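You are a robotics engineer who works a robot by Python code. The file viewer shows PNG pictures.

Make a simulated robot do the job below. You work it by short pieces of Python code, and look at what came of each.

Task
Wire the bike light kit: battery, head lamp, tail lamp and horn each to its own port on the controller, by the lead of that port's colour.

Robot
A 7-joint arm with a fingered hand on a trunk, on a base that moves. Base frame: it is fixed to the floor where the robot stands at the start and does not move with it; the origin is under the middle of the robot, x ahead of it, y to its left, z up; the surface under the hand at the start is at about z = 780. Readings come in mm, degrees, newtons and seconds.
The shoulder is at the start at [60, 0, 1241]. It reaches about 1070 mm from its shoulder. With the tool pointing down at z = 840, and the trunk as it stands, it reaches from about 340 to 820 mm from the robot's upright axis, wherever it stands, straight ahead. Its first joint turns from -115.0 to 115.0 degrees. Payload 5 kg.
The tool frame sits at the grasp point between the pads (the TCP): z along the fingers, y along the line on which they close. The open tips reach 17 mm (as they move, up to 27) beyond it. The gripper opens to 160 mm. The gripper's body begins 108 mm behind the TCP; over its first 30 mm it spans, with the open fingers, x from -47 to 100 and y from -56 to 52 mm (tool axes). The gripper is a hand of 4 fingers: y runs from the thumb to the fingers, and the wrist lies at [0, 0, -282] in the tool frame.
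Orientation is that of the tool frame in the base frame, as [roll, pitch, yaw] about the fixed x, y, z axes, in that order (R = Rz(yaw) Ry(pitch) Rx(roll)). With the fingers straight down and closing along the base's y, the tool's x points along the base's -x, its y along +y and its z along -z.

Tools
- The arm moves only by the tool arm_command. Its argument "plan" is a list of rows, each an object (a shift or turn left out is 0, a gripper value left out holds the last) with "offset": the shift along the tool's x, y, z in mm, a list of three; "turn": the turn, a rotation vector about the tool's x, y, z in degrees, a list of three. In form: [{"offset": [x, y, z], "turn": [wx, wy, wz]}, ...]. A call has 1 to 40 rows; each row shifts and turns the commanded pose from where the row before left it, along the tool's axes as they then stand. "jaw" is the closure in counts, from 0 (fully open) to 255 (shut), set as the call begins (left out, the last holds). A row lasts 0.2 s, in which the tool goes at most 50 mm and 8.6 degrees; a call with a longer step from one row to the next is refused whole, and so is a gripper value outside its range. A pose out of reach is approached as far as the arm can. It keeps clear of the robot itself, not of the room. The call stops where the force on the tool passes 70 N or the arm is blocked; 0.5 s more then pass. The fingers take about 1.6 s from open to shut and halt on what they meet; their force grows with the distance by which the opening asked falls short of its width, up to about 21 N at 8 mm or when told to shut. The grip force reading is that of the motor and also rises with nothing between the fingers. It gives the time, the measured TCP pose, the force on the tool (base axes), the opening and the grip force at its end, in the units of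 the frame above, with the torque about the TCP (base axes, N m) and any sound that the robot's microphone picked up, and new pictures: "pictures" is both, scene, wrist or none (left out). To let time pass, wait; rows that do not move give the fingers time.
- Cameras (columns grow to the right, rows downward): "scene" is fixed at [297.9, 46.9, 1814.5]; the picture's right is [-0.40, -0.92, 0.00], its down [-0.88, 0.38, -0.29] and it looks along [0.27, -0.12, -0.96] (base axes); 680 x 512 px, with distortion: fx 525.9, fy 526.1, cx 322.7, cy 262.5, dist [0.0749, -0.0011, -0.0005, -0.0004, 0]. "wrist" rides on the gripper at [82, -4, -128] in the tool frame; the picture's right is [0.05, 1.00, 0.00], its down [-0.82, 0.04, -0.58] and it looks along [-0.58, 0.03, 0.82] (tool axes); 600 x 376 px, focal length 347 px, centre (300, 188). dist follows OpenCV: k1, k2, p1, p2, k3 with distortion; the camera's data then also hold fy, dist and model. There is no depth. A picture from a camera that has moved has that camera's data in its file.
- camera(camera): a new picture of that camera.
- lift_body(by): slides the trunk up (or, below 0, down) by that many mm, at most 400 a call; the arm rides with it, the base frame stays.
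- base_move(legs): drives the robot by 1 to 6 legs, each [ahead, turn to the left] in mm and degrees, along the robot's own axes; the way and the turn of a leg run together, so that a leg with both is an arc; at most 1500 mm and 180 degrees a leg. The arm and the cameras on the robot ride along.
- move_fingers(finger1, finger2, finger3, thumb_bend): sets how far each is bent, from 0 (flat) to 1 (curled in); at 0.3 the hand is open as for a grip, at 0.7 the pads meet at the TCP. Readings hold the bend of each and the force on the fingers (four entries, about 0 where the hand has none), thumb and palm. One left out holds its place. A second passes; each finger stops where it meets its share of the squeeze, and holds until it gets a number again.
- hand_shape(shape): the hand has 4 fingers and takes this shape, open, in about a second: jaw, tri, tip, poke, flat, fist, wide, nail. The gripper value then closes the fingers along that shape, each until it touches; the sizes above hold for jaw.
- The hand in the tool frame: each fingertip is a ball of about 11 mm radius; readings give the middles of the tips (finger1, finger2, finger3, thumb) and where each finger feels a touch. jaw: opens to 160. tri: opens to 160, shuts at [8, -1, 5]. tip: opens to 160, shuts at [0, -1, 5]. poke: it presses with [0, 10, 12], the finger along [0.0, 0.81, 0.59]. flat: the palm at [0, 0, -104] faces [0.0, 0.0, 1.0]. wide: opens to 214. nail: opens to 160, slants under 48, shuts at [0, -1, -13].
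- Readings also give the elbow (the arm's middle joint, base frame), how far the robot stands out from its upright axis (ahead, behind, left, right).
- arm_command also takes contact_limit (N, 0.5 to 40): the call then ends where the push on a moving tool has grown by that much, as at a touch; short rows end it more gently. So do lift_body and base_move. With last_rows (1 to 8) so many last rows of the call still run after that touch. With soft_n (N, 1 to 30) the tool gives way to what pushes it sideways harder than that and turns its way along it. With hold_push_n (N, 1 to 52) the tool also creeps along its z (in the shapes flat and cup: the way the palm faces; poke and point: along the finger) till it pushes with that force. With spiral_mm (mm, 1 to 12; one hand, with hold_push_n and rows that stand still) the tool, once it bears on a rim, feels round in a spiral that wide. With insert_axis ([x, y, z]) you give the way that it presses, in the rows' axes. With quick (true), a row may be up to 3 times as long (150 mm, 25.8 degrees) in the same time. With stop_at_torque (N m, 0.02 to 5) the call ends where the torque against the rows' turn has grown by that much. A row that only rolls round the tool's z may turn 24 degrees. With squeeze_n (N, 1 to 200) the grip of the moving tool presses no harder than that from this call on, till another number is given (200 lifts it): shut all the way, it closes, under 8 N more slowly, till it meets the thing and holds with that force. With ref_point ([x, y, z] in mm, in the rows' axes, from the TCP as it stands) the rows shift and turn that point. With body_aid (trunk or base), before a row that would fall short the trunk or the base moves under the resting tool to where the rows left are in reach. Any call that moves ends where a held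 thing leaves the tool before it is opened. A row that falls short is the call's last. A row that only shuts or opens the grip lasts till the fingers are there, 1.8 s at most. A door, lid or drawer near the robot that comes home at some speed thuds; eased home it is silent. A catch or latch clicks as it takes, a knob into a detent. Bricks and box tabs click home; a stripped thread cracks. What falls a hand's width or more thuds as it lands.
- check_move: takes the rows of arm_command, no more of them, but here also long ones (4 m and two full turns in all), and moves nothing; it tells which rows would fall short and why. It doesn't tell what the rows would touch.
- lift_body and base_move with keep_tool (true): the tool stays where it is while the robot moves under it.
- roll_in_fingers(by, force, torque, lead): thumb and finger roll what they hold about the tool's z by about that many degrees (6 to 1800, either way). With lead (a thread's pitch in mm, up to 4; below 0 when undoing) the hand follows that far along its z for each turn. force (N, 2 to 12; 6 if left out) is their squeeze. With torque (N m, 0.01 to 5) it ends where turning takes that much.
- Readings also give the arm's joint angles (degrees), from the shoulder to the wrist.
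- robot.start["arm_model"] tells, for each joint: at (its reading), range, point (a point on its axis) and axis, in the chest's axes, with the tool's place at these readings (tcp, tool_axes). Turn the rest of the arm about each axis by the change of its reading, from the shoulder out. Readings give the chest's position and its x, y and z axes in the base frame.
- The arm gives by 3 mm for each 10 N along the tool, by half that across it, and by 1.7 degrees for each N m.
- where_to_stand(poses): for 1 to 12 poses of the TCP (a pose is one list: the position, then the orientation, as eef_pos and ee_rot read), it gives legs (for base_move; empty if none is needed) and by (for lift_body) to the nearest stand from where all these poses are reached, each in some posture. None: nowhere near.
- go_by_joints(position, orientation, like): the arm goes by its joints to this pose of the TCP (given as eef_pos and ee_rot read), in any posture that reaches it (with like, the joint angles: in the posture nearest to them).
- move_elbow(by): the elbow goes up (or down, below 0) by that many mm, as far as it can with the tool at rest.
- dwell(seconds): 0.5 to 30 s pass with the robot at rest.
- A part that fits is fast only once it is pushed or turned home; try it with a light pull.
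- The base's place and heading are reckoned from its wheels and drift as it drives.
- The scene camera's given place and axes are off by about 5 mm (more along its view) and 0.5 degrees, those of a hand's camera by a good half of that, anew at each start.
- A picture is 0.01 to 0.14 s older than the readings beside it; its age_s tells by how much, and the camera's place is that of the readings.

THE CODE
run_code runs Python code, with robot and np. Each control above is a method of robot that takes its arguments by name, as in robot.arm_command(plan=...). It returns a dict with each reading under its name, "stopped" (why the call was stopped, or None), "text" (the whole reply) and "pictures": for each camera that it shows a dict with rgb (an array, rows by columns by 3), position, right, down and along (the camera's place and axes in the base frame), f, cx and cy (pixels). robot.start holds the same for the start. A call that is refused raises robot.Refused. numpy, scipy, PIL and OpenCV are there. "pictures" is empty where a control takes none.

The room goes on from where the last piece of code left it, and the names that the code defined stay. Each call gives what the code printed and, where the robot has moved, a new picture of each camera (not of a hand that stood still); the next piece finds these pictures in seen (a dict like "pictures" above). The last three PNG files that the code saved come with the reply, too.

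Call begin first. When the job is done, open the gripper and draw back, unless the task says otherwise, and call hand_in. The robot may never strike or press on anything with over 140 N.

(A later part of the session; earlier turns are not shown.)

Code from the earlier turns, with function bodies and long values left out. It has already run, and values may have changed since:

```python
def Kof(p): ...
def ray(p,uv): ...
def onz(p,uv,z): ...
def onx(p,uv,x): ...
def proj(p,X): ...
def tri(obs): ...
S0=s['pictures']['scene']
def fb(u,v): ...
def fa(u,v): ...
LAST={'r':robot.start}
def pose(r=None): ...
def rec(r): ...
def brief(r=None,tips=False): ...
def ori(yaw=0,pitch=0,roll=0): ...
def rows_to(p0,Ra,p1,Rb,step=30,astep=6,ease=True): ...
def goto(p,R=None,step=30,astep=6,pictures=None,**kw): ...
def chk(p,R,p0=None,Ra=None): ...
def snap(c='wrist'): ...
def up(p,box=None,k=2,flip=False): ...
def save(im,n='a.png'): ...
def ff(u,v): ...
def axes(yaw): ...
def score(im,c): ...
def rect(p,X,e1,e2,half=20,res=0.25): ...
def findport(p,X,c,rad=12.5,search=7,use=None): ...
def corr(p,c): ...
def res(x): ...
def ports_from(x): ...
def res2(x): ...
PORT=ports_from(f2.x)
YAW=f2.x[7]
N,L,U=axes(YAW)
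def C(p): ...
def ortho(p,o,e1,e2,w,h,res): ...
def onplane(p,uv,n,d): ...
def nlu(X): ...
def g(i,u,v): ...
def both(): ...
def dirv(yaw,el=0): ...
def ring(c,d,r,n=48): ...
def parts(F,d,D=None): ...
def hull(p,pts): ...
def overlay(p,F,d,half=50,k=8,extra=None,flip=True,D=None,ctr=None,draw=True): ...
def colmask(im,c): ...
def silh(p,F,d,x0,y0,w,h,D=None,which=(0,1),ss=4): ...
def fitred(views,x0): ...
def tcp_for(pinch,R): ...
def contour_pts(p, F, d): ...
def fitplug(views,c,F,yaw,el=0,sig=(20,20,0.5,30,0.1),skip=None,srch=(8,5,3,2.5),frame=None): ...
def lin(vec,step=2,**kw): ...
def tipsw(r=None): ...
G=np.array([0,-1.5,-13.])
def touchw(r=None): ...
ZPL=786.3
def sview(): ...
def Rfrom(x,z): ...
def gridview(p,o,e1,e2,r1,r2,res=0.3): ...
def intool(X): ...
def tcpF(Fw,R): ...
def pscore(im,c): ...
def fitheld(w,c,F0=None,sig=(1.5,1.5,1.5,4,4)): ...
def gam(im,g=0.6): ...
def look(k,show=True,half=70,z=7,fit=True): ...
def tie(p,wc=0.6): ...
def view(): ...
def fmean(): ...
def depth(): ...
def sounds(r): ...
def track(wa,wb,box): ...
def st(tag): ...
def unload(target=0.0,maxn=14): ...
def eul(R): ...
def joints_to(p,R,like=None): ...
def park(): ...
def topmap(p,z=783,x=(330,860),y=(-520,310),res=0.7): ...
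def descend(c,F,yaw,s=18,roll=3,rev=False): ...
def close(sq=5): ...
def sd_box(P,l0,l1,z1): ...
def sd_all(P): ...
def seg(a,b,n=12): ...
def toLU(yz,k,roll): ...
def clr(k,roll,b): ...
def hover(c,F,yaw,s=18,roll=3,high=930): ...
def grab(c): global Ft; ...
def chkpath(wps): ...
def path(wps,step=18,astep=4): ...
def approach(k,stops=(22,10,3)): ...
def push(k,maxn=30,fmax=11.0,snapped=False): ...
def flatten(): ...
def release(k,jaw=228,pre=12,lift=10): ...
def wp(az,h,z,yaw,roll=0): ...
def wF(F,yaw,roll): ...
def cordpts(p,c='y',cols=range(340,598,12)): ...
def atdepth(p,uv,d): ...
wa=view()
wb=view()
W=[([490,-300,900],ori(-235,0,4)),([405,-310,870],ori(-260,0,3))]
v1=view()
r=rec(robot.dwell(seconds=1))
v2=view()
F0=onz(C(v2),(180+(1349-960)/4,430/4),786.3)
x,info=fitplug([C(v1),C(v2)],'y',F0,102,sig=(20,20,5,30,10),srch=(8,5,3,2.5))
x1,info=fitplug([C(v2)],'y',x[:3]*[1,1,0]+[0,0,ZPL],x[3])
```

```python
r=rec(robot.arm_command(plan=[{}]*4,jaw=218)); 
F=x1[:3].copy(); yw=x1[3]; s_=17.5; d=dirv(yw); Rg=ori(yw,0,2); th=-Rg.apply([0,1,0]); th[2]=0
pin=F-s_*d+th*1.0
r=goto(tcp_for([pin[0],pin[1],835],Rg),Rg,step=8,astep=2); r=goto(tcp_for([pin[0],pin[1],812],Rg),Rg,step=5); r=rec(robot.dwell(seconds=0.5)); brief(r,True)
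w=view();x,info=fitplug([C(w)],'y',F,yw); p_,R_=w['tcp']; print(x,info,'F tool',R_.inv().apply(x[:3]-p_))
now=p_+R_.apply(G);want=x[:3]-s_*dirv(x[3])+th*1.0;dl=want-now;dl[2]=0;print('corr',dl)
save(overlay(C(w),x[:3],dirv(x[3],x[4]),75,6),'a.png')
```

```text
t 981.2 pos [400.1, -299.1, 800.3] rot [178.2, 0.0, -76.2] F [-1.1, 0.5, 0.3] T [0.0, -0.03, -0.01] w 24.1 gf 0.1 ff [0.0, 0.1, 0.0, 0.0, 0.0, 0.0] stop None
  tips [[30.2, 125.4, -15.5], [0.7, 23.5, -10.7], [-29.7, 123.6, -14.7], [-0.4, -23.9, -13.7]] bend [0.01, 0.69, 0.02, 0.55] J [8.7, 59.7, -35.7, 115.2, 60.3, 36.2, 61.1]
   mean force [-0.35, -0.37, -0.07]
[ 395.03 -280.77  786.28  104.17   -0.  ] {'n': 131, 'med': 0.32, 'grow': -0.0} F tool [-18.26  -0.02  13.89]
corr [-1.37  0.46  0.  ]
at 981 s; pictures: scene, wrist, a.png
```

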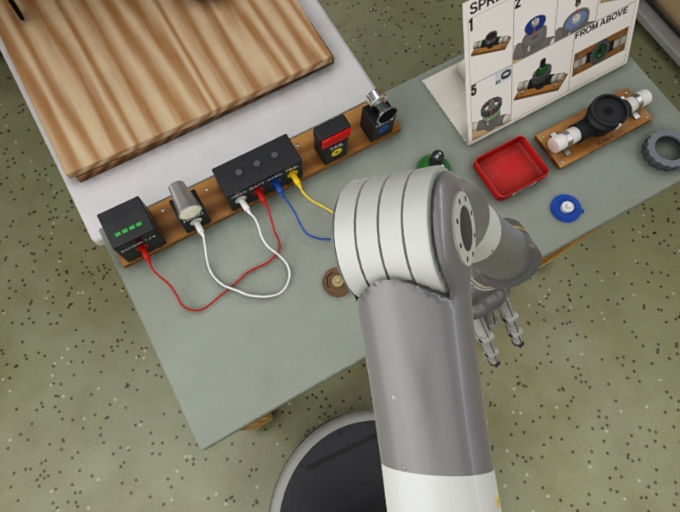

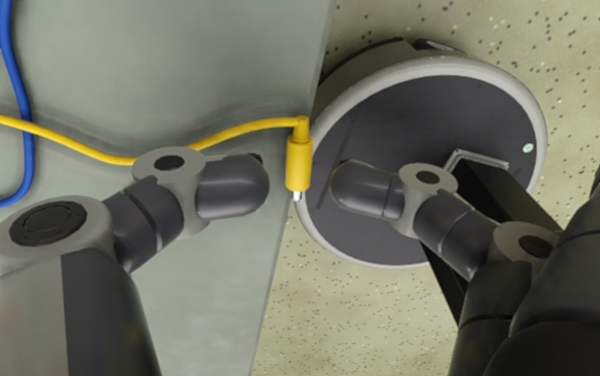

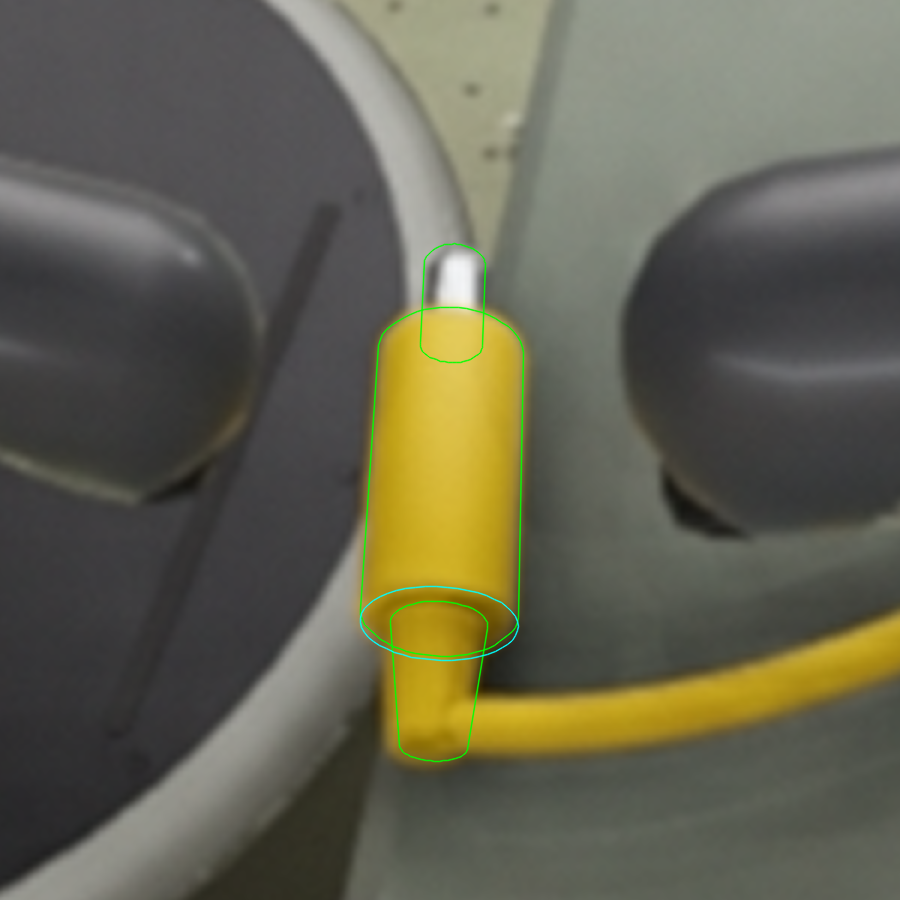

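```python
r=lin([0,0,-10],1,contact_limit=2); w=view(); x,info=fitplug([C(w)],'y',x[:3],x[3]);p_,R_=w['tcp'];print(p_,x,info,'F tool',R_.inv().apply(x[:3]-p_))
r=lin([0,0,781-0.5-p_[2]],0.8,contact_limit=2); brief(r,True); print(touchw())
w=view(); x,info=fitplug([C(w)],'y',x[:3],x[3]);p_,R_=w['tcp'];print(x,info,'F tool',R_.inv().apply(x[:3]-p_))
save(overlay(C(w),x[:3],dirv(x[3],x[4]),75,6),'a.png')
```

```text
[ 400.04 -297.4   789.74] [ 396.33 -280.7   786.25  103.59   -0.  ] {'n': 138, 'med': 0.28, 'grow': 0.15} F tool [-17.1   -0.45   3.47]
t 986.2 pos [398.9, -297.3, 779.5] rot [178.3, 0.0, -76.3] F [-0.2, 0.0, 1.1] T [0.01, -0.02, -0.01] w 24.2 gf 0.0 ff [0.0, 0.0, 0.0, 0.0, 0.7, 0.0] stop None
  tips [[30.2, 125.4, -15.5], [0.7, 23.5, -10.7], [-29.7, 123.6, -14.7], [-0.4, -23.9, -13.7]] bend [0.01, 0.69, 0.02, 0.55] J [9.3, 62.3, -34.7, 114.2, 63.7, 35.5, 59.0]
   touch [None, None, None, [-0.3, -25.1, -0.6]]
   joints allow a turn about the tool's z of [120.0, -340.0]
[None, None, None, array([ 423.2, -291.1,  779.4])]
[ 395.74 -280.67  786.23  103.18   -0.  ] {'n': 144, 'med': 0.29, 'grow': -0.19} F tool [-17.62  -0.68  -6.32]
at 986 s; pictures: scene, wrist, a.png
```

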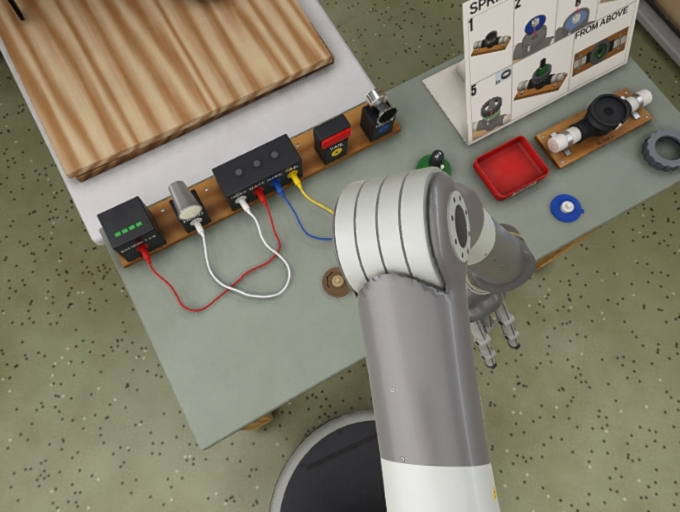

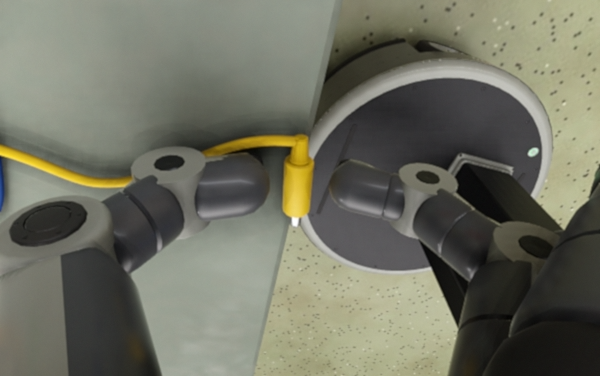

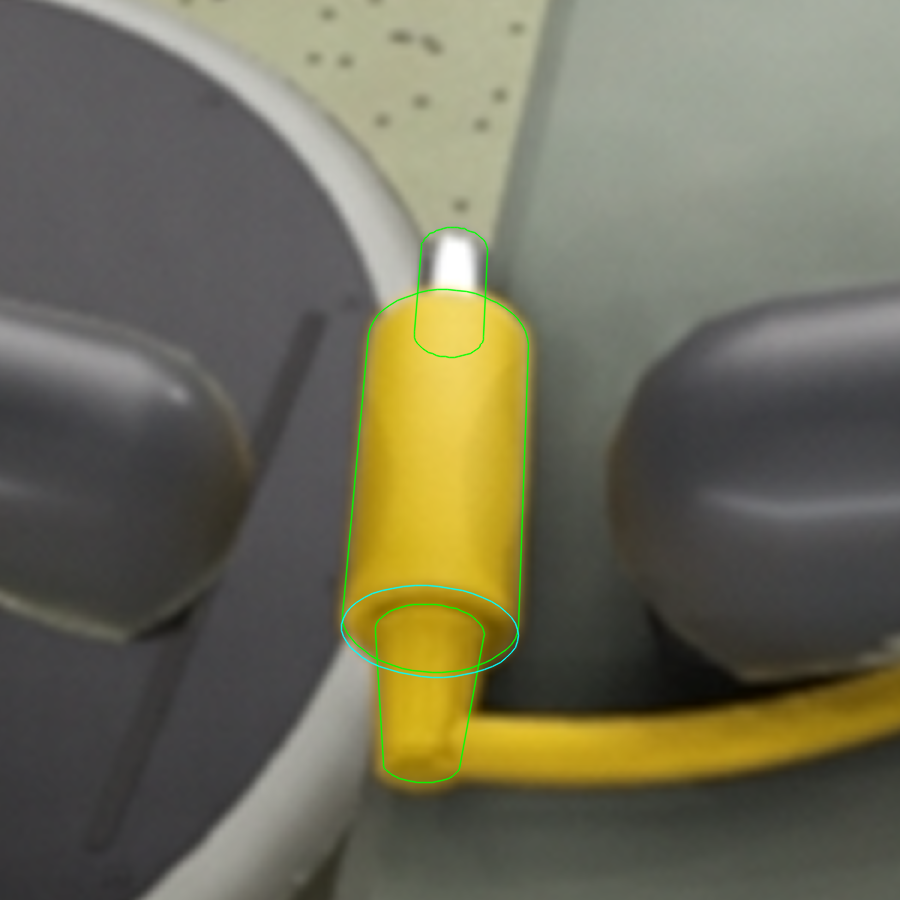

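```python
r=lin(th*1.3+[0,0,0.6],1)
r=rec(robot.arm_command(plan=[{}]*10,jaw=255,squeeze_n=5)); r=rec(robot.dwell(seconds=0.5)); brief(r,True)
w=view(); x,info,Ft_,dt=fitheld(w,'y',F0=np.array([-17.5,-2.8,-4.0]),sig=(3,2,1.5,4,4));print('held',Ft_,dt*57.3,info)
save(np.hstack([overlay(C(w),x[:3],dirv(x[3],x[4]),55,8),overlay(C(w),x[:3],dirv(x[3],x[4]),55,8,draw=False)]))
```

```text
t 990.5 pos [399.4, -298.3, 781.4] rot [178.1, 0.0, -76.3] F [-0.1, 0.4, 1.1] T [0.01, 0.03, 0.03] w 3.5 gf 5.1 ff [0.1, 5.0, 0.0, 0.0, 4.9, 0.0] stop None
  tips [[30.1, 100.8, 1.7], [0.4, 10.6, -11.3], [-30.7, 100.6, 2.2], [-0.4, -16.1, -14.0]] bend [0.22, 0.74, 0.22, 0.59] J [9.2, 62.2, -34.9, 114.1, 63.4, 35.7, 59.2]
   mean force [-0.64, -0.01, 0.3]
   touch [None, [0.3, 3.6, -7.4], None, [-1.2, -6.2, -8.2]]
held [-18.    -3.29  -4.43] [-57.27  -1.89  -0.02] {'n': 55, 'med': 0.25, 'grow': 0.32}
at 991 s; pictures: scene, wrist, a.png
```

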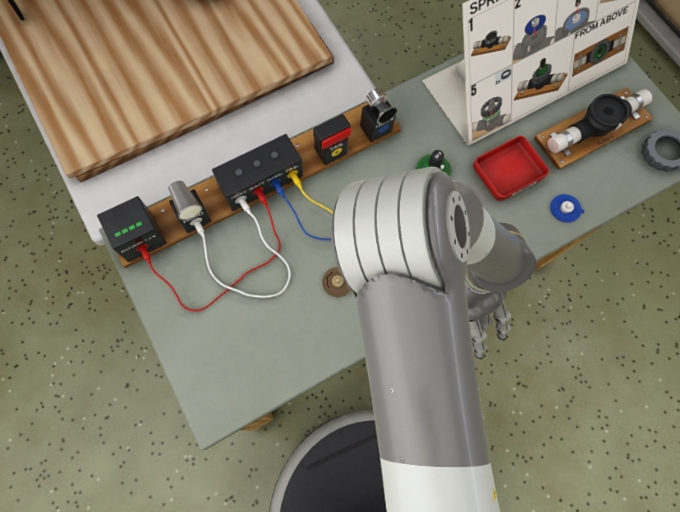

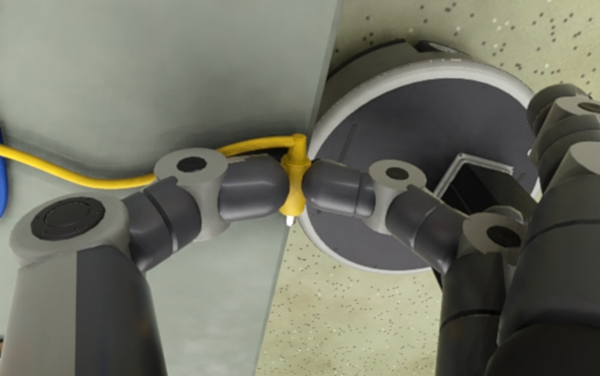

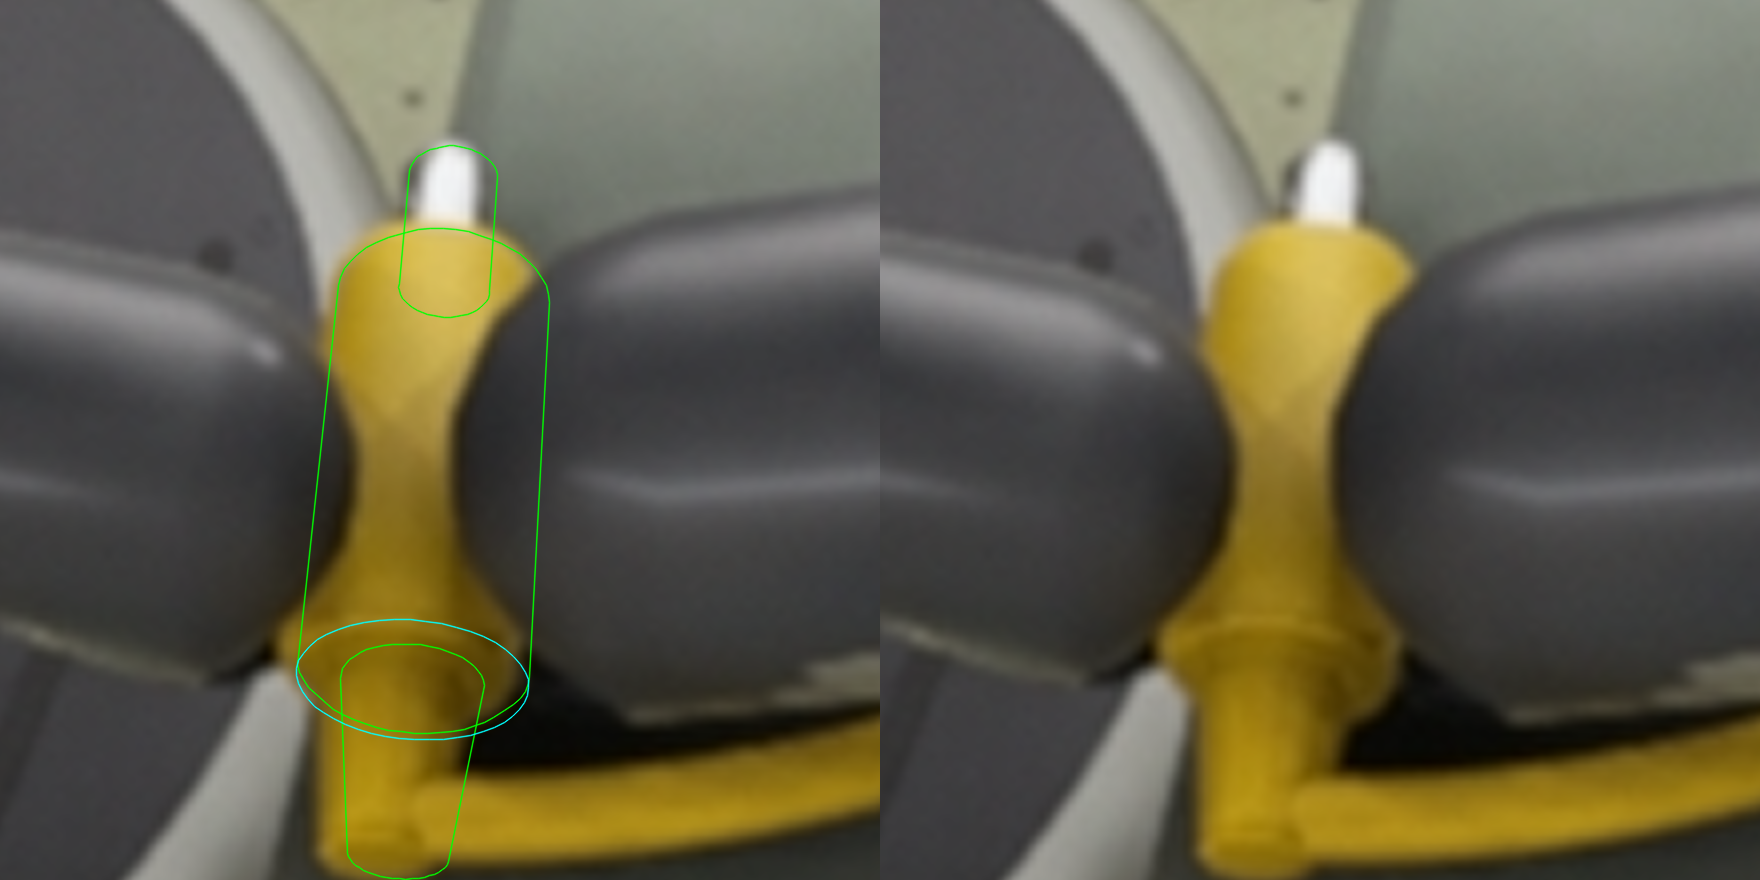

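```python
r=lin([3,0,22],4); r=lin([45,10,10],5); brief(r)
r=rec(robot.arm_command(plan=[{}]*6,squeeze_n=12)); r=rec(robot.dwell(seconds=1)); brief(r)
r=rec(robot.arm_command(plan=[{}]*6,squeeze_n=20)); r=rec(robot.dwell(seconds=1.5)); brief(r,True)
r=rec(robot.move_fingers(finger1=0,finger3=0)); r=rec(robot.dwell(seconds=3)); brief(r,True); flatten()
w=view();x,info,Ft_,dt=fitheld(w,'y',F0=np.array([-17.5,-2.8,-4.0]),sig=(3,2,1.5,8,4));print('held',Ft_,dt*57.3,info); Ft=Ft_
save(np.hstack([overlay(C(w),x[:3],dirv(x[3],x[4]),55,8),overlay(C(w),x[:3],dirv(x[3],x[4]),55,8,draw=False)]))
```

```text
t 994.5 pos [448.6, -286.7, 813.4] rot [178.1, 0.0, -76.3] F [0.0, 0.2, 0.1] T [-0.02, -0.01, 0.02] w 3.4 gf 4.9 ff [0.1, 4.6, 0.0, 0.1, 4.7, 0.0] stop None
   touch [None, [0.2, 3.0, -6.3], None, [-2.2, -6.6, -5.8]]
   joints allow a turn about the tool's z of [120.0, -340.0]
t 996.8 pos [448.8, -286.5, 813.3] rot [178.1, 0.0, -76.3] F [0.2, 0.0, -0.2] T [-0.02, 0.0, 0.03] w 3.1 gf 11.9 ff [0.1, 9.7, 0.0, 0.1, 9.5, 0.1] stop None
   mean force [-0.04, -0.22, -0.06]
   touch [None, [0.6, 3.4, -3.9], None, [-1.5, -8.1, -5.5]]
t 999.6 pos [448.8, -286.5, 813.3] rot [178.1, 0.0, -76.3] F [0.3, -0.7, -0.6] T [0.02, 0.0, 0.01] w 1.7 gf 20.5 ff [0.0, 16.8, 0.0, 0.1, 17.2, 0.1] stop None
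  tips [[29.5, 94.8, 3.1], [0.2, 11.2, -11.5], [-29.9, 94.0, 4.0], [-0.4, -16.1, -14.0]] bend [0.27, 0.74, 0.27, 0.86] J [2.4, 61.0, -39.5, 110.4, 54.6, 42.3, 69.6]
   mean force [0.0, -0.27, 0.12]
   touch [None, [-0.5, 2.6, -4.3], None, [-0.4, -7.0, -4.7]]
t 1003.6 pos [448.8, -286.5, 813.3] rot [178.1, 0.0, -76.3] F [0.0, -0.4, 0.1] T [0.0, 0.05, 0.01] w 126.5 gf 17.0 ff [0.0, 16.8, 0.0, 0.1, 17.2, 0.0] stop None
  tips [[29.4, 121.8, -13.3], [0.2, 11.2, -11.5], [-30.2, 122.1, -13.2], [-0.4, -16.1, -14.0]] bend [0.04, 0.74, 0.04, 0.86] J [2.4, 61.0, -39.5, 110.4, 54.6, 42.2, 69.6]
   mean force [0.0, 0.07, -0.01]
   touch [None, [0.2, 3.3, -4.3], None, [-0.1, -6.9, -5.3]]
bend [0.04, 0.74, 0.04, 0.86] [0.0, 16.8, 0.0, 0.1, 17.2, 0.0]
held [-17.93  -2.3   -4.23] [-57.29   0.91   0.02] {'n': 54, 'med': 0.26, 'grow': 0.12}
at 1004 s; pictures: scene, wrist, a.png
```

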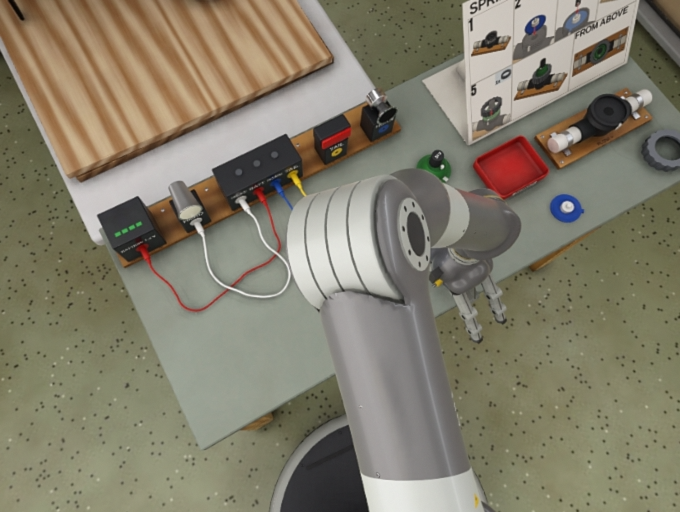

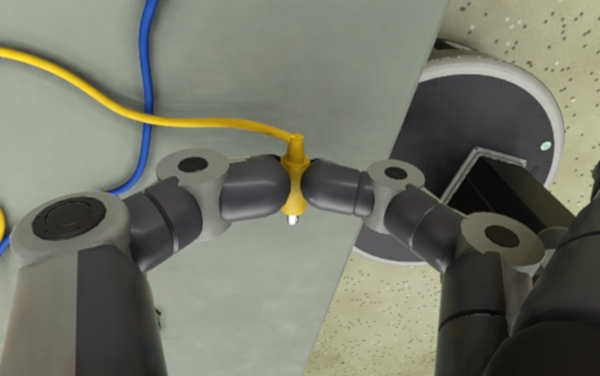

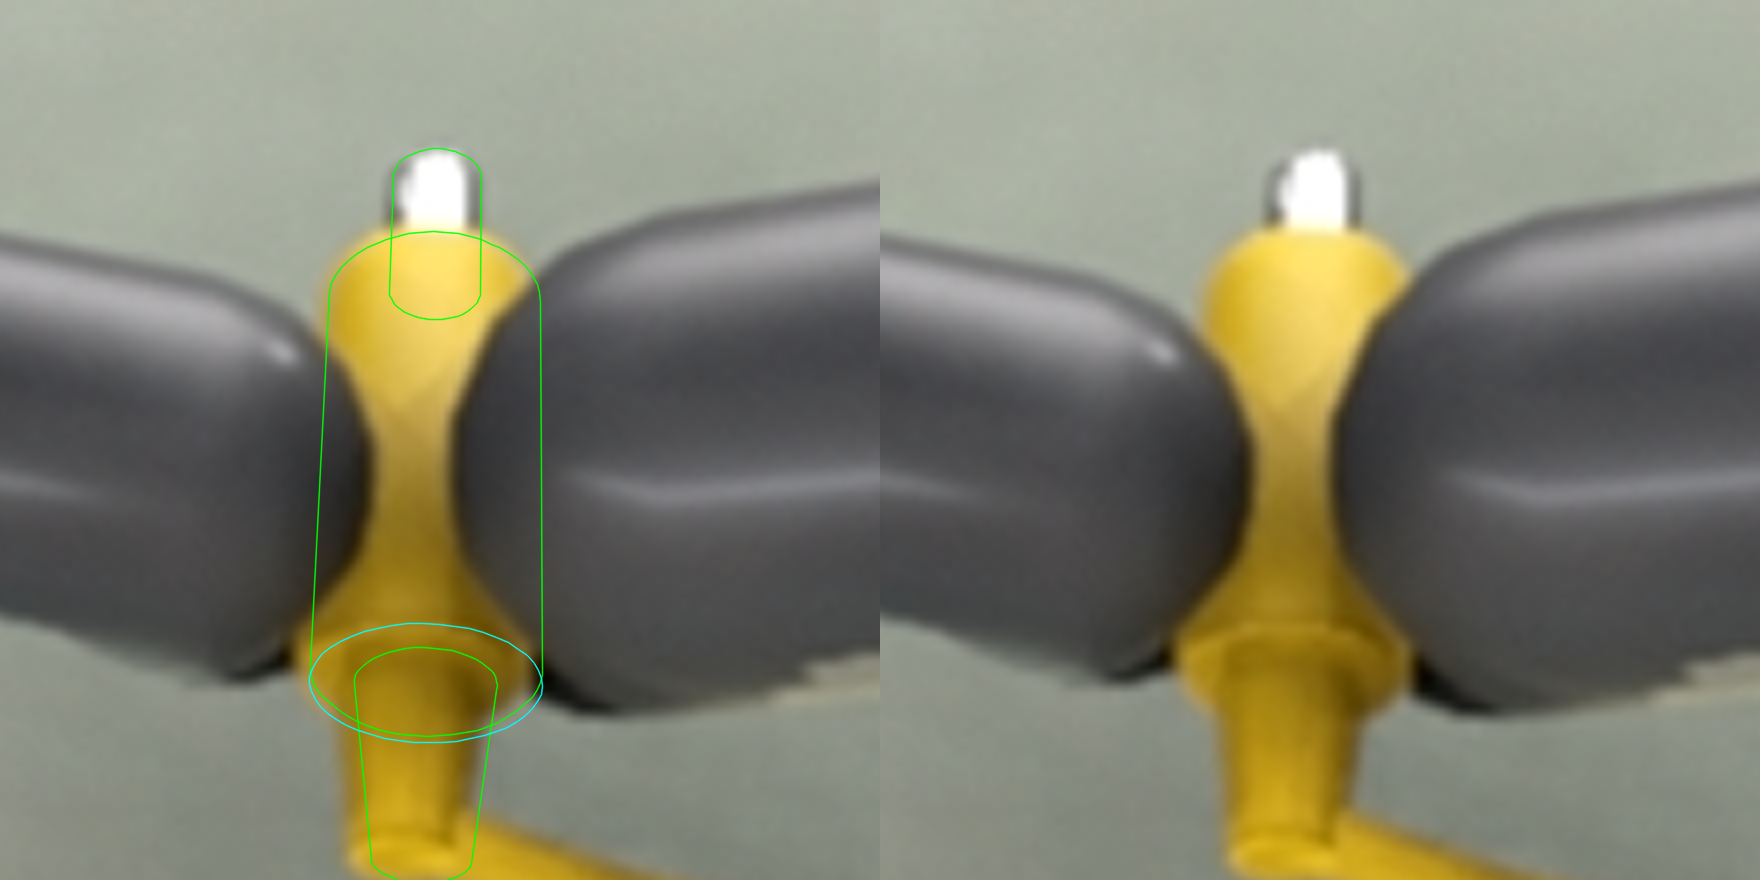

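```python
W=[wF([455,-262,870],125,2),wF([462,-250,900],185,0),wF([485,-280,915],245,0),wF([540,-300,925],295,0),wF([620,-300,925],340,4)]
W2=[wF([700,-270,905],360,14),wF([728,-230,870],YAW,23),wF(PORT['tail']-N*50,YAW,23)]
print(chkpath(W+W2))
r=path(W,step=12,astep=4); brief(r,True); print(r['elbow'] if 'elbow' in r else [k for k in r])
```

```text
every row is in reach
t 1017.4 pos [604.3, -294.0, 920.9] rot [176.3, 0.5, 160.0] F [-0.8, -0.5, 0.2] T [-0.01, 0.0, -0.01] w 126.4 gf 17.8 ff [0.1, 17.5, 0.0, 0.0, 18.0, 0.1] stop None
  tips [[29.4, 121.8, -13.3], [0.2, 11.2, -11.5], [-30.2, 122.1, -13.2], [-0.4, -16.1, -14.0]] bend [0.04, 0.74, 0.04, 0.86] J [38.6, 50.3, 12.4, 87.2, -21.9, 51.0, -107.9]
   touch [None, [-0.1, 2.3, -3.9], None, [0.1, -7.6, -4.8]]
   joints allow a turn about the tool's z of [350.0, -80.0]
[317.7, -194.0, 1454.7]
at 1017 s; pictures: scene, wrist
```

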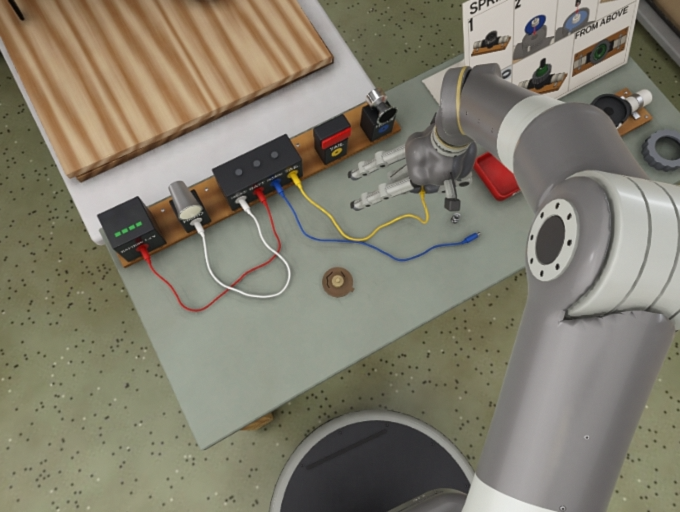

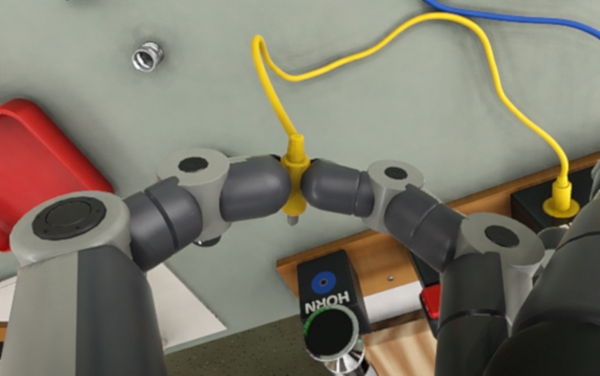

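```python
r=path(W2[:2],step=10,astep=3); brief(r,True)
r=goto(*W2[2],step=4,contact_limit=3); r=rec(robot.dwell(seconds=0.5)); brief(r,True)
w,e=look('tail')
```

```text
t 1021.1 pos [707.4, -226.4, 866.4] rot [157.0, -0.3, -174.9] F [0.3, -0.1, -0.4] T [-0.01, 0.03, 0.0] w 126.4 gf 18.2 ff [0.1, 17.5, 0.0, 0.1, 18.3, 0.0] stop None
  tips [[29.4, 121.8, -13.3], [0.2, 11.2, -11.5], [-30.2, 122.1, -13.2], [-0.4, -16.1, -14.0]] bend [0.04, 0.74, 0.04, 0.86] J [36.1, 77.0, 22.9, 46.9, -27.7, 83.6, -145.5]
   touch [None, [-0.5, 2.8, -4.3], None, [0.2, -6.8, -4.1]]
   joints allow a turn about the tool's z of [350.0, -30.0]
t 1024.6 pos [716.7, -209.7, 826.0] rot [156.8, 0.0, -174.6] F [-0.4, 0.0, 0.2] T [0.0, -0.04, 0.05] w 126.4 gf 17.7 ff [0.1, 17.6, 0.0, 0.0, 18.4, 0.0] stop None
  tips [[29.4, 121.8, -13.3], [0.2, 11.2, -11.5], [-30.2, 122.1, -13.2], [-0.4, -16.1, -14.0]] bend [0.04, 0.74, 0.04, 0.86] J [33.9, 82.3, 23.0, 42.1, -27.5, 82.5, -145.4]
   mean force [0.3, -0.12, -0.48]
   touch [None, [0.5, 2.5, -4.3], None, [-0.2, -7.6, -5.0]]
held [-18.01  -2.03  -4.17] [-1.   -0.02  0.01] {'n': 56, 'med': 0.2, 'grow': -0.13}
port rad 12.77 inl 1.0 port-nominal [-0.   -1.01  0.42] port - pin tip (N,L,U) [39.02 -1.03  0.17]
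at 1025 s; pictures: scene, wrist, a.png
```

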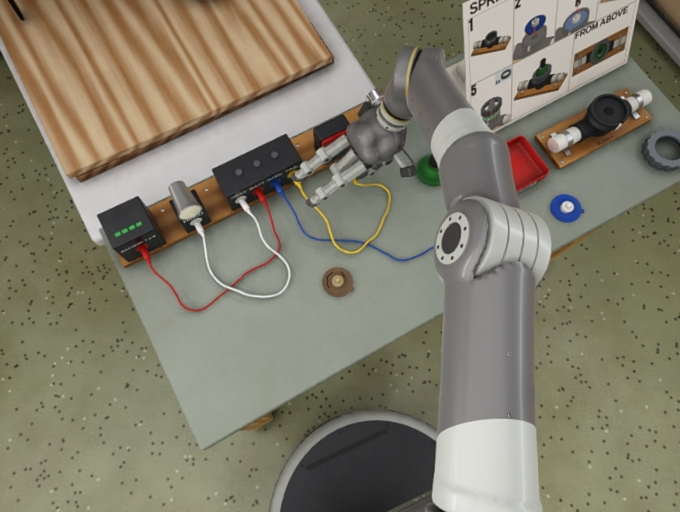

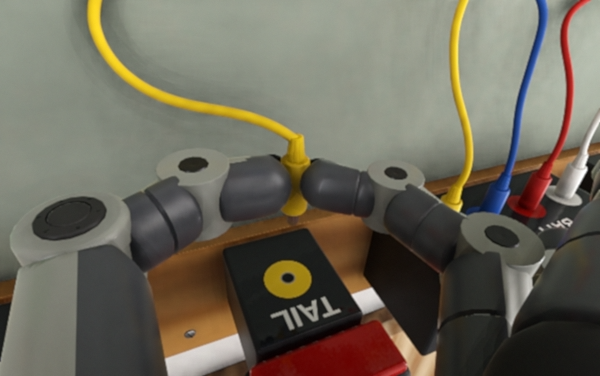

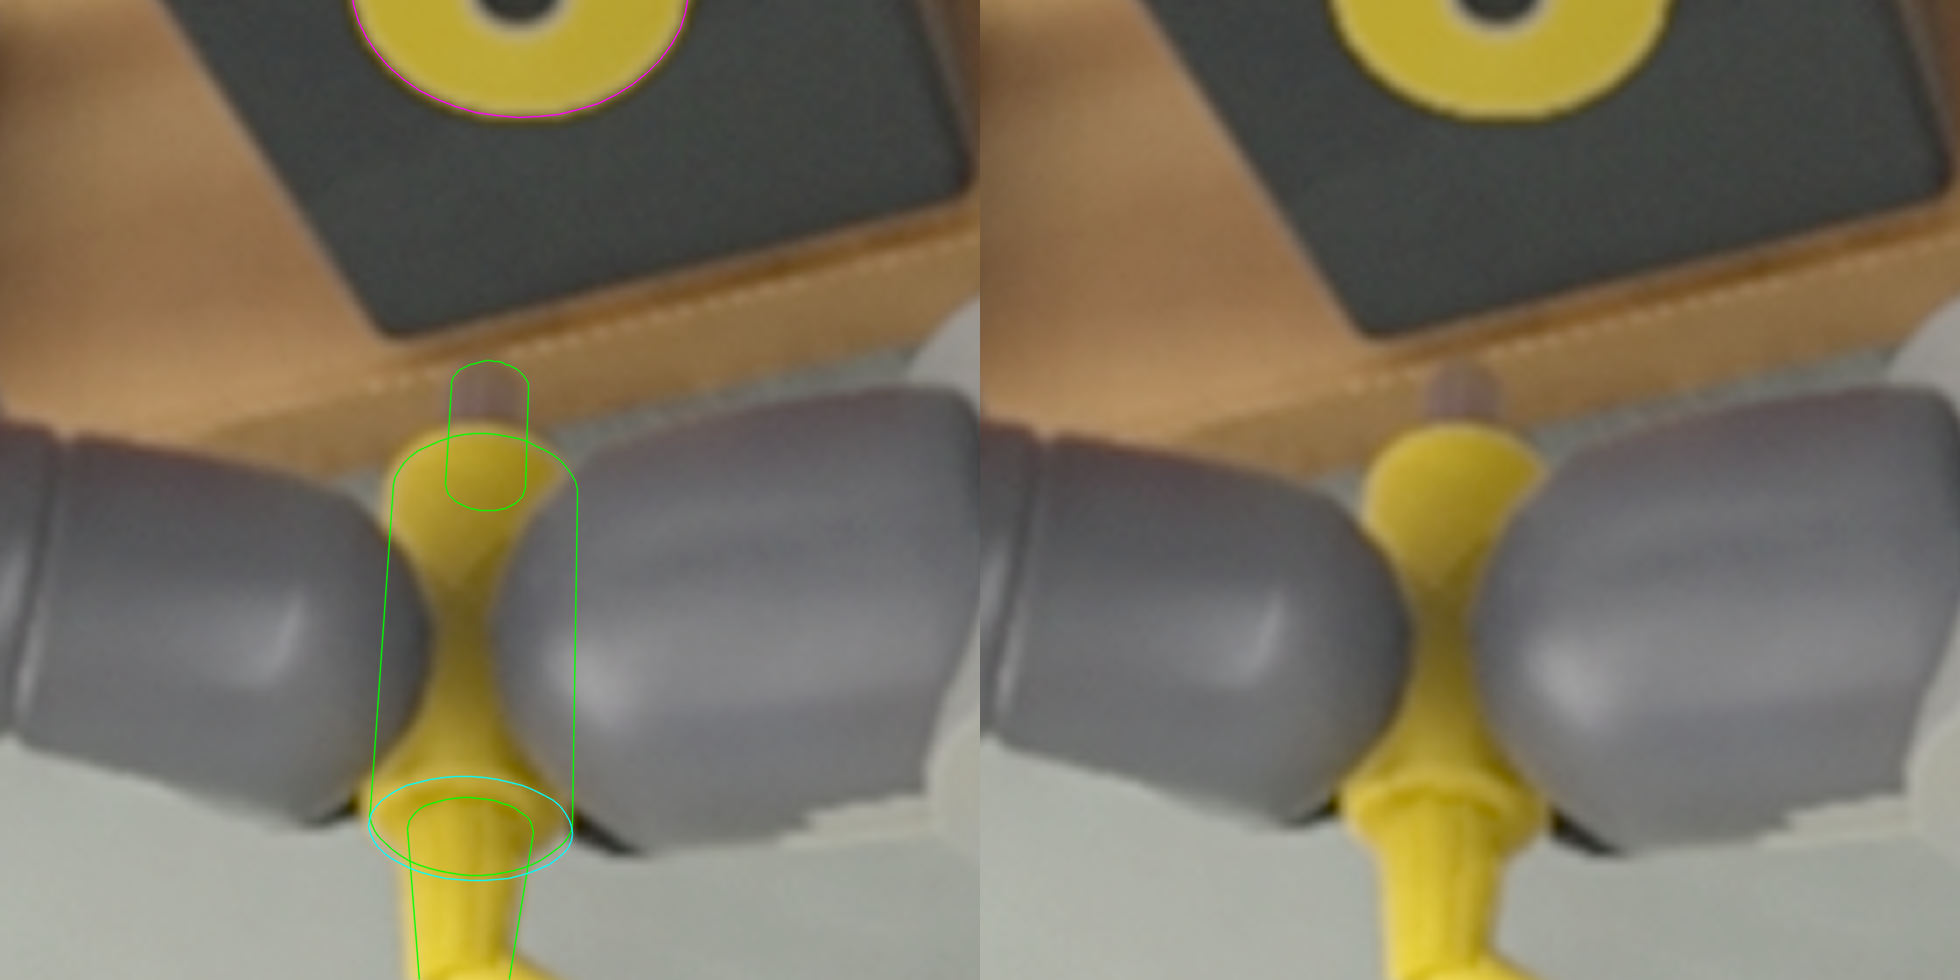

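```python
Ft=np.array([-18.0,-1.9,-4.2])
print(chkpath([wF(PORT['tail']+N*4,YAW,23)]))
def pl(p,R): return [float(v) for v in p]+[float(v) for v in R.as_euler('xyz',degrees=True)]
for ro in (15,25,35):
    print(ro,robot.where_to_stand(poses=[pl(*wF(PORT['horn']+N*4,YAW,ro))])['text'])
print({k:LAST['r'][k] for k in LAST['r'] if k not in ('text','pictures')})
```

```text
would fall short: row 1 (row 1: the arm is stretched; short by 21.0 mm and 0.0 degrees; no clear posture reaches the last pose from here; it does with the base 100.0 mm ahead and 0.0 to the left; it does with the tool turned by [3.0, -27.0, -12.0] degrees about the base axes; with body_aid the robot looks for a place from which the rows are in reach)
15 legs: [[0.0, -45.0], [212.1, 0.0], [0.0, 45.0]]
by: -100.0
25 legs: [[0.0, -33.7], [270.4, 0.0], [0.0, 33.7]]
by: 0.0
35 legs: [[0.0, -45.0], [318.2, 0.0], [0.0, 45.0]]
by: 0.0
{'stopped': None, 't': 1024.6, 'eef_pos': [716.7, -209.7, 826.0], 'ee_rot': [156.8, 0.0, -174.6], 'wrist_force': [-0.4, 0.0, 0.2], 'mean force': [0.3, -0.12, -0.48], 'torque': [0.0, -0.04, 0.05], 'grip_width': 126.4, 'grip_force': 17.7, 'shape': 'fingers', 'bend': [0.04, 0.74, 0.04, 0.86], 'finger forces': [0.1, 17.6, 0.0, 0.0, 18.4, 0.0], 'fingertips': [[29.4, 121.8, -13.3], [0.2, 11.2, -11.5], [-30.2, 122.1, -13.2], [-0.4, -16.1, -14.0]], 'touch': [None, [0.5, 2.5, -4.3], None, [-0.2, -7.6, -5.0]], 'joint angles': [33.9, 82.3, 23.0, 42.1, -27.5, 82.5, -145.4], 'elbow': [389.9, -204.0, 1255.3], 'trunk travel left (down, up)': [-851.0, 139.0], 'robot x, y, heading': [-0.1, -2.3, -0.3], 'stands out': [795.0, 302.0, 345.0, 381.0], 'chest position': [0.3, -0.2, 1240.0], 'chest axes': [[1.0, 0.0, -0.0001], [0.0, 1.0, 0.0001], [0.0001, -0.0001, 1.0]]}
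at 1025 s; pictures: scene, wrist
```

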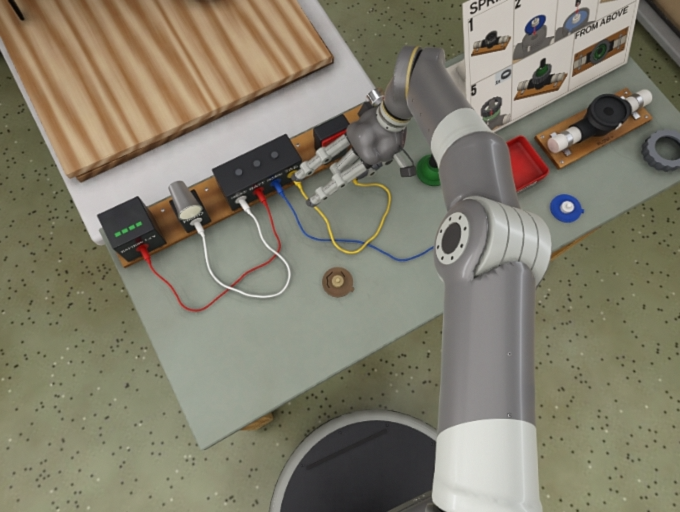

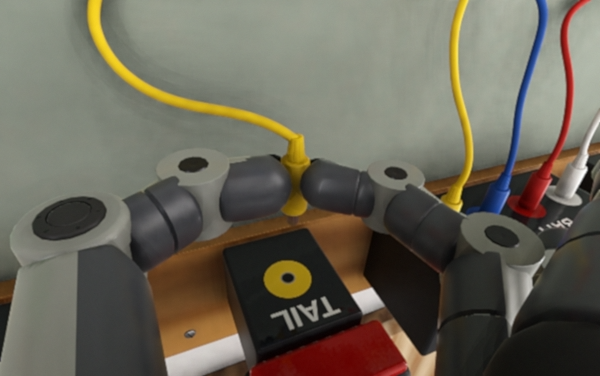

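```python
s=snap('scene')
save(np.hstack([topmap(S0 if isinstance(S0,dict) else s,z=0,x=(-200,700),y=(-1100,500),res=1.8),topmap(s,z=0,x=(-200,700),y=(-1100,500),res=1.8)]),'t.png')
for q in ((255,425),(240,428),(270,420),(535,268),(558,255)): print(q,[np.round(onz(s,q,z)) for z in (0,200,400,740)])
for q in ((360,410),(290,450),(440,430)): print('base',q,[np.round(onz(s,q,z)) for z in (100,200,300)])
save(up(S0,k=2),'s0.png')
print(robot.start['text'])
```

```text
(255, 425) [array([389., 249.,   0.]), array([379., 226., 200.]), array([369., 204., 400.]), array([352., 166., 740.])]
(240, 428) [array([400., 297.,   0.]), array([389., 269., 200.]), array([378., 242., 400.]), array([359., 195., 740.])]
(270, 420) [array([384., 198.,   0.]), array([374., 182., 200.]), array([365., 165., 400.]), array([349., 136., 740.])]
(535, 268) [array([ 488., -861.,    0.]), array([ 467., -761.,  200.]), array([ 446., -661.,  400.]), array([ 410., -491.,  740.])]
(558, 255) [array([ 498., -959.,    0.]), array([ 476., -848.,  200.]), array([ 454., -737.,  400.]), array([ 416., -549.,  740.])]
base (360, 410) [array([294., -78., 100.]), array([294., -71., 200.]), array([294., -64., 300.])]
base (290, 450) [array([274., 166., 100.]), array([275., 159., 200.]), array([277., 152., 300.])]
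base (440, 430) [array([ 143., -279.,  100.]), array([ 152., -260.,  200.]), array([ 161., -241.,  300.])]
t: 0.0
eef_pos: [457.5, -382.4, 1080.1]
ee_rot: [-180.0, 0.0, 179.9]
wrist_force: [0.1, -0.2, -0.2]
torque: [-0.04, -0.01, 0.01]
grip_width: 159.9
grip_force: 0.0
shape: jaw
bend: [0.3, 0.3, 0.3, 0.3]
finger forces: [0.1, 0.1, 0.0, 0.0, 0.1, 0.0]
fingertips: [[29.6, 89.9, 6.6], [-1.3, 89.4, 6.9], [-29.3, 89.9, 7.4], [0.1, -91.5, 4.3]]
joint angles: [56.1, 28.3, 15.7, 99.3, -26.2, 62.9, -143.8]
elbow: [187.2, -172.1, 1562.4]
trunk travel left (down, up): [-850.0, 140.0]
robot x, y, heading: [-0.1, -2.3, -0.3]
stands out: [525.0, 302.0, 345.0, 491.0]
chest position: [-0.5, 0.0, 1240.8]
chest axes: [[1.0, 0.0, 0.0], [0.0, 1.0, 0.0001], [0.0, -0.0001, 1.0]]
at 1025 s; pictures: t.png, s0.png
```

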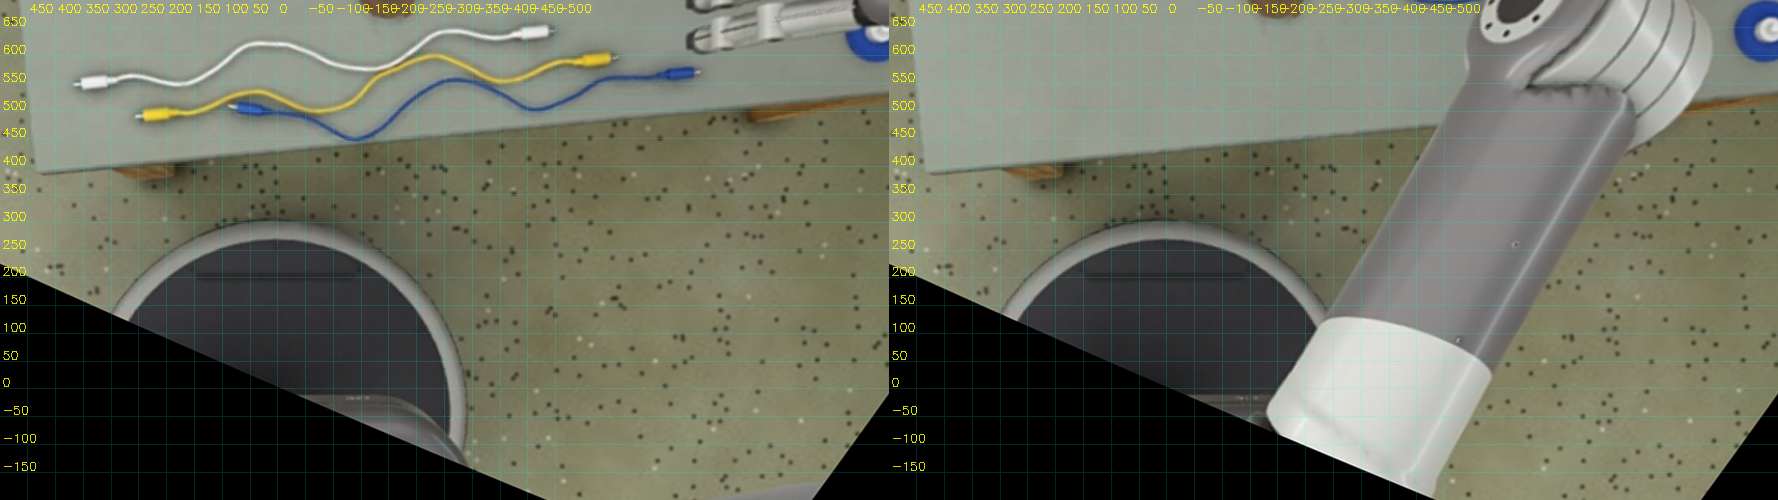

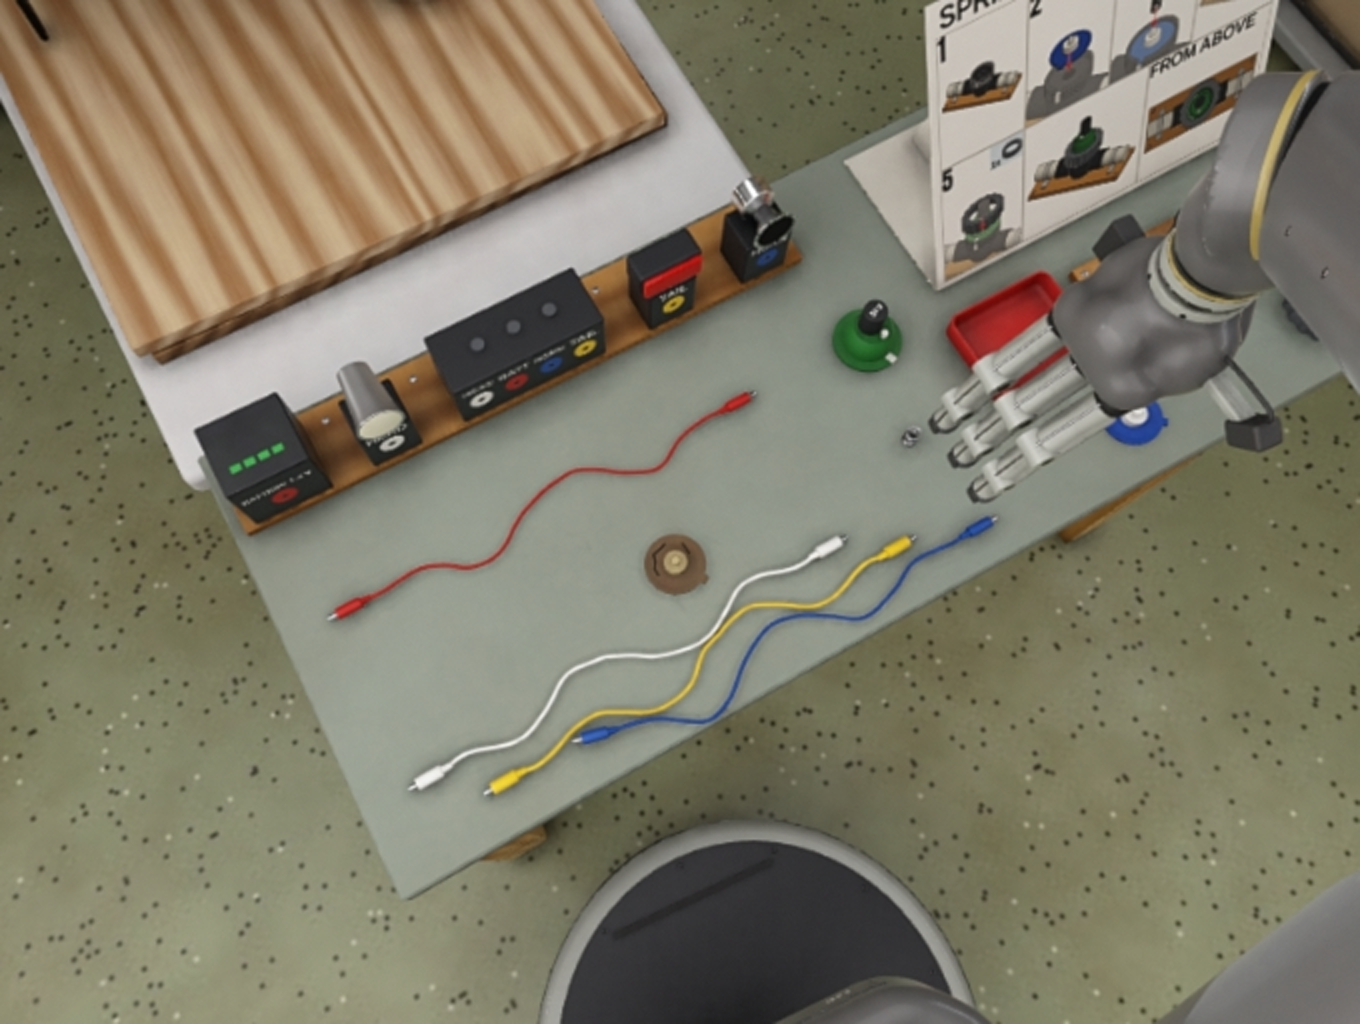

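```python
r=path([wF([715,-222,850],YAW,22),wF([670,-240,900],0,8)],step=8,astep=3); brief(r,True)
sA=snap('scene'); wA=view()
r=rec(robot.base_move(legs=[[0,-55]],keep_tool=True)); brief(r,True); print(r['robot x, y, heading'],r['stands out'])
```

```text
t 1028.3 pos [653.3, -236.7, 897.0] rot [171.8, 0.0, -179.9] F [0.0, 0.1, 0.0] T [0.04, -0.04, 0.01] w 126.4 gf 18.6 ff [0.0, 17.7, 0.0, 0.0, 18.6, 0.1] stop None
  tips [[29.4, 121.8, -13.3], [0.2, 11.2, -11.5], [-30.2, 122.1, -13.2], [-0.4, -16.1, -14.0]] bend [0.04, 0.74, 0.04, 0.86] J [36.5, 58.0, 18.2, 77.8, -26.1, 58.0, -124.6]
   touch [None, [0.4, 2.8, -4.1], None, [0.1, -7.0, -5.4]]
   joints allow a turn about the tool's z of [360.0, -60.0]
t 1037.0 pos [649.9, -245.3, 895.8] rot [172.0, -0.1, 179.3] F [0.1, -1.2, 0.2] T [-0.04, 0.03, 0.04] w 126.4 gf 18.3 ff [0.0, 18.0, 0.0, 0.1, 18.6, 0.1] stop None
  tips [[29.4, 121.8, -13.3], [0.2, 11.2, -11.5], [-30.2, 122.1, -13.2], [-0.4, -16.1, -14.0]] bend [0.04, 0.74, 0.04, 0.86] J [-17.4, 61.0, 28.6, 76.3, -38.5, 60.2, -113.5]
   touch [None, [0.1, 3.0, -3.0], None, [0.8, -7.0, -5.0]]
[-0.1, 0.8, -55.7] [662.0, 302.0, 509.0, 345.0]
at 1037 s; pictures: scene, wrist
```

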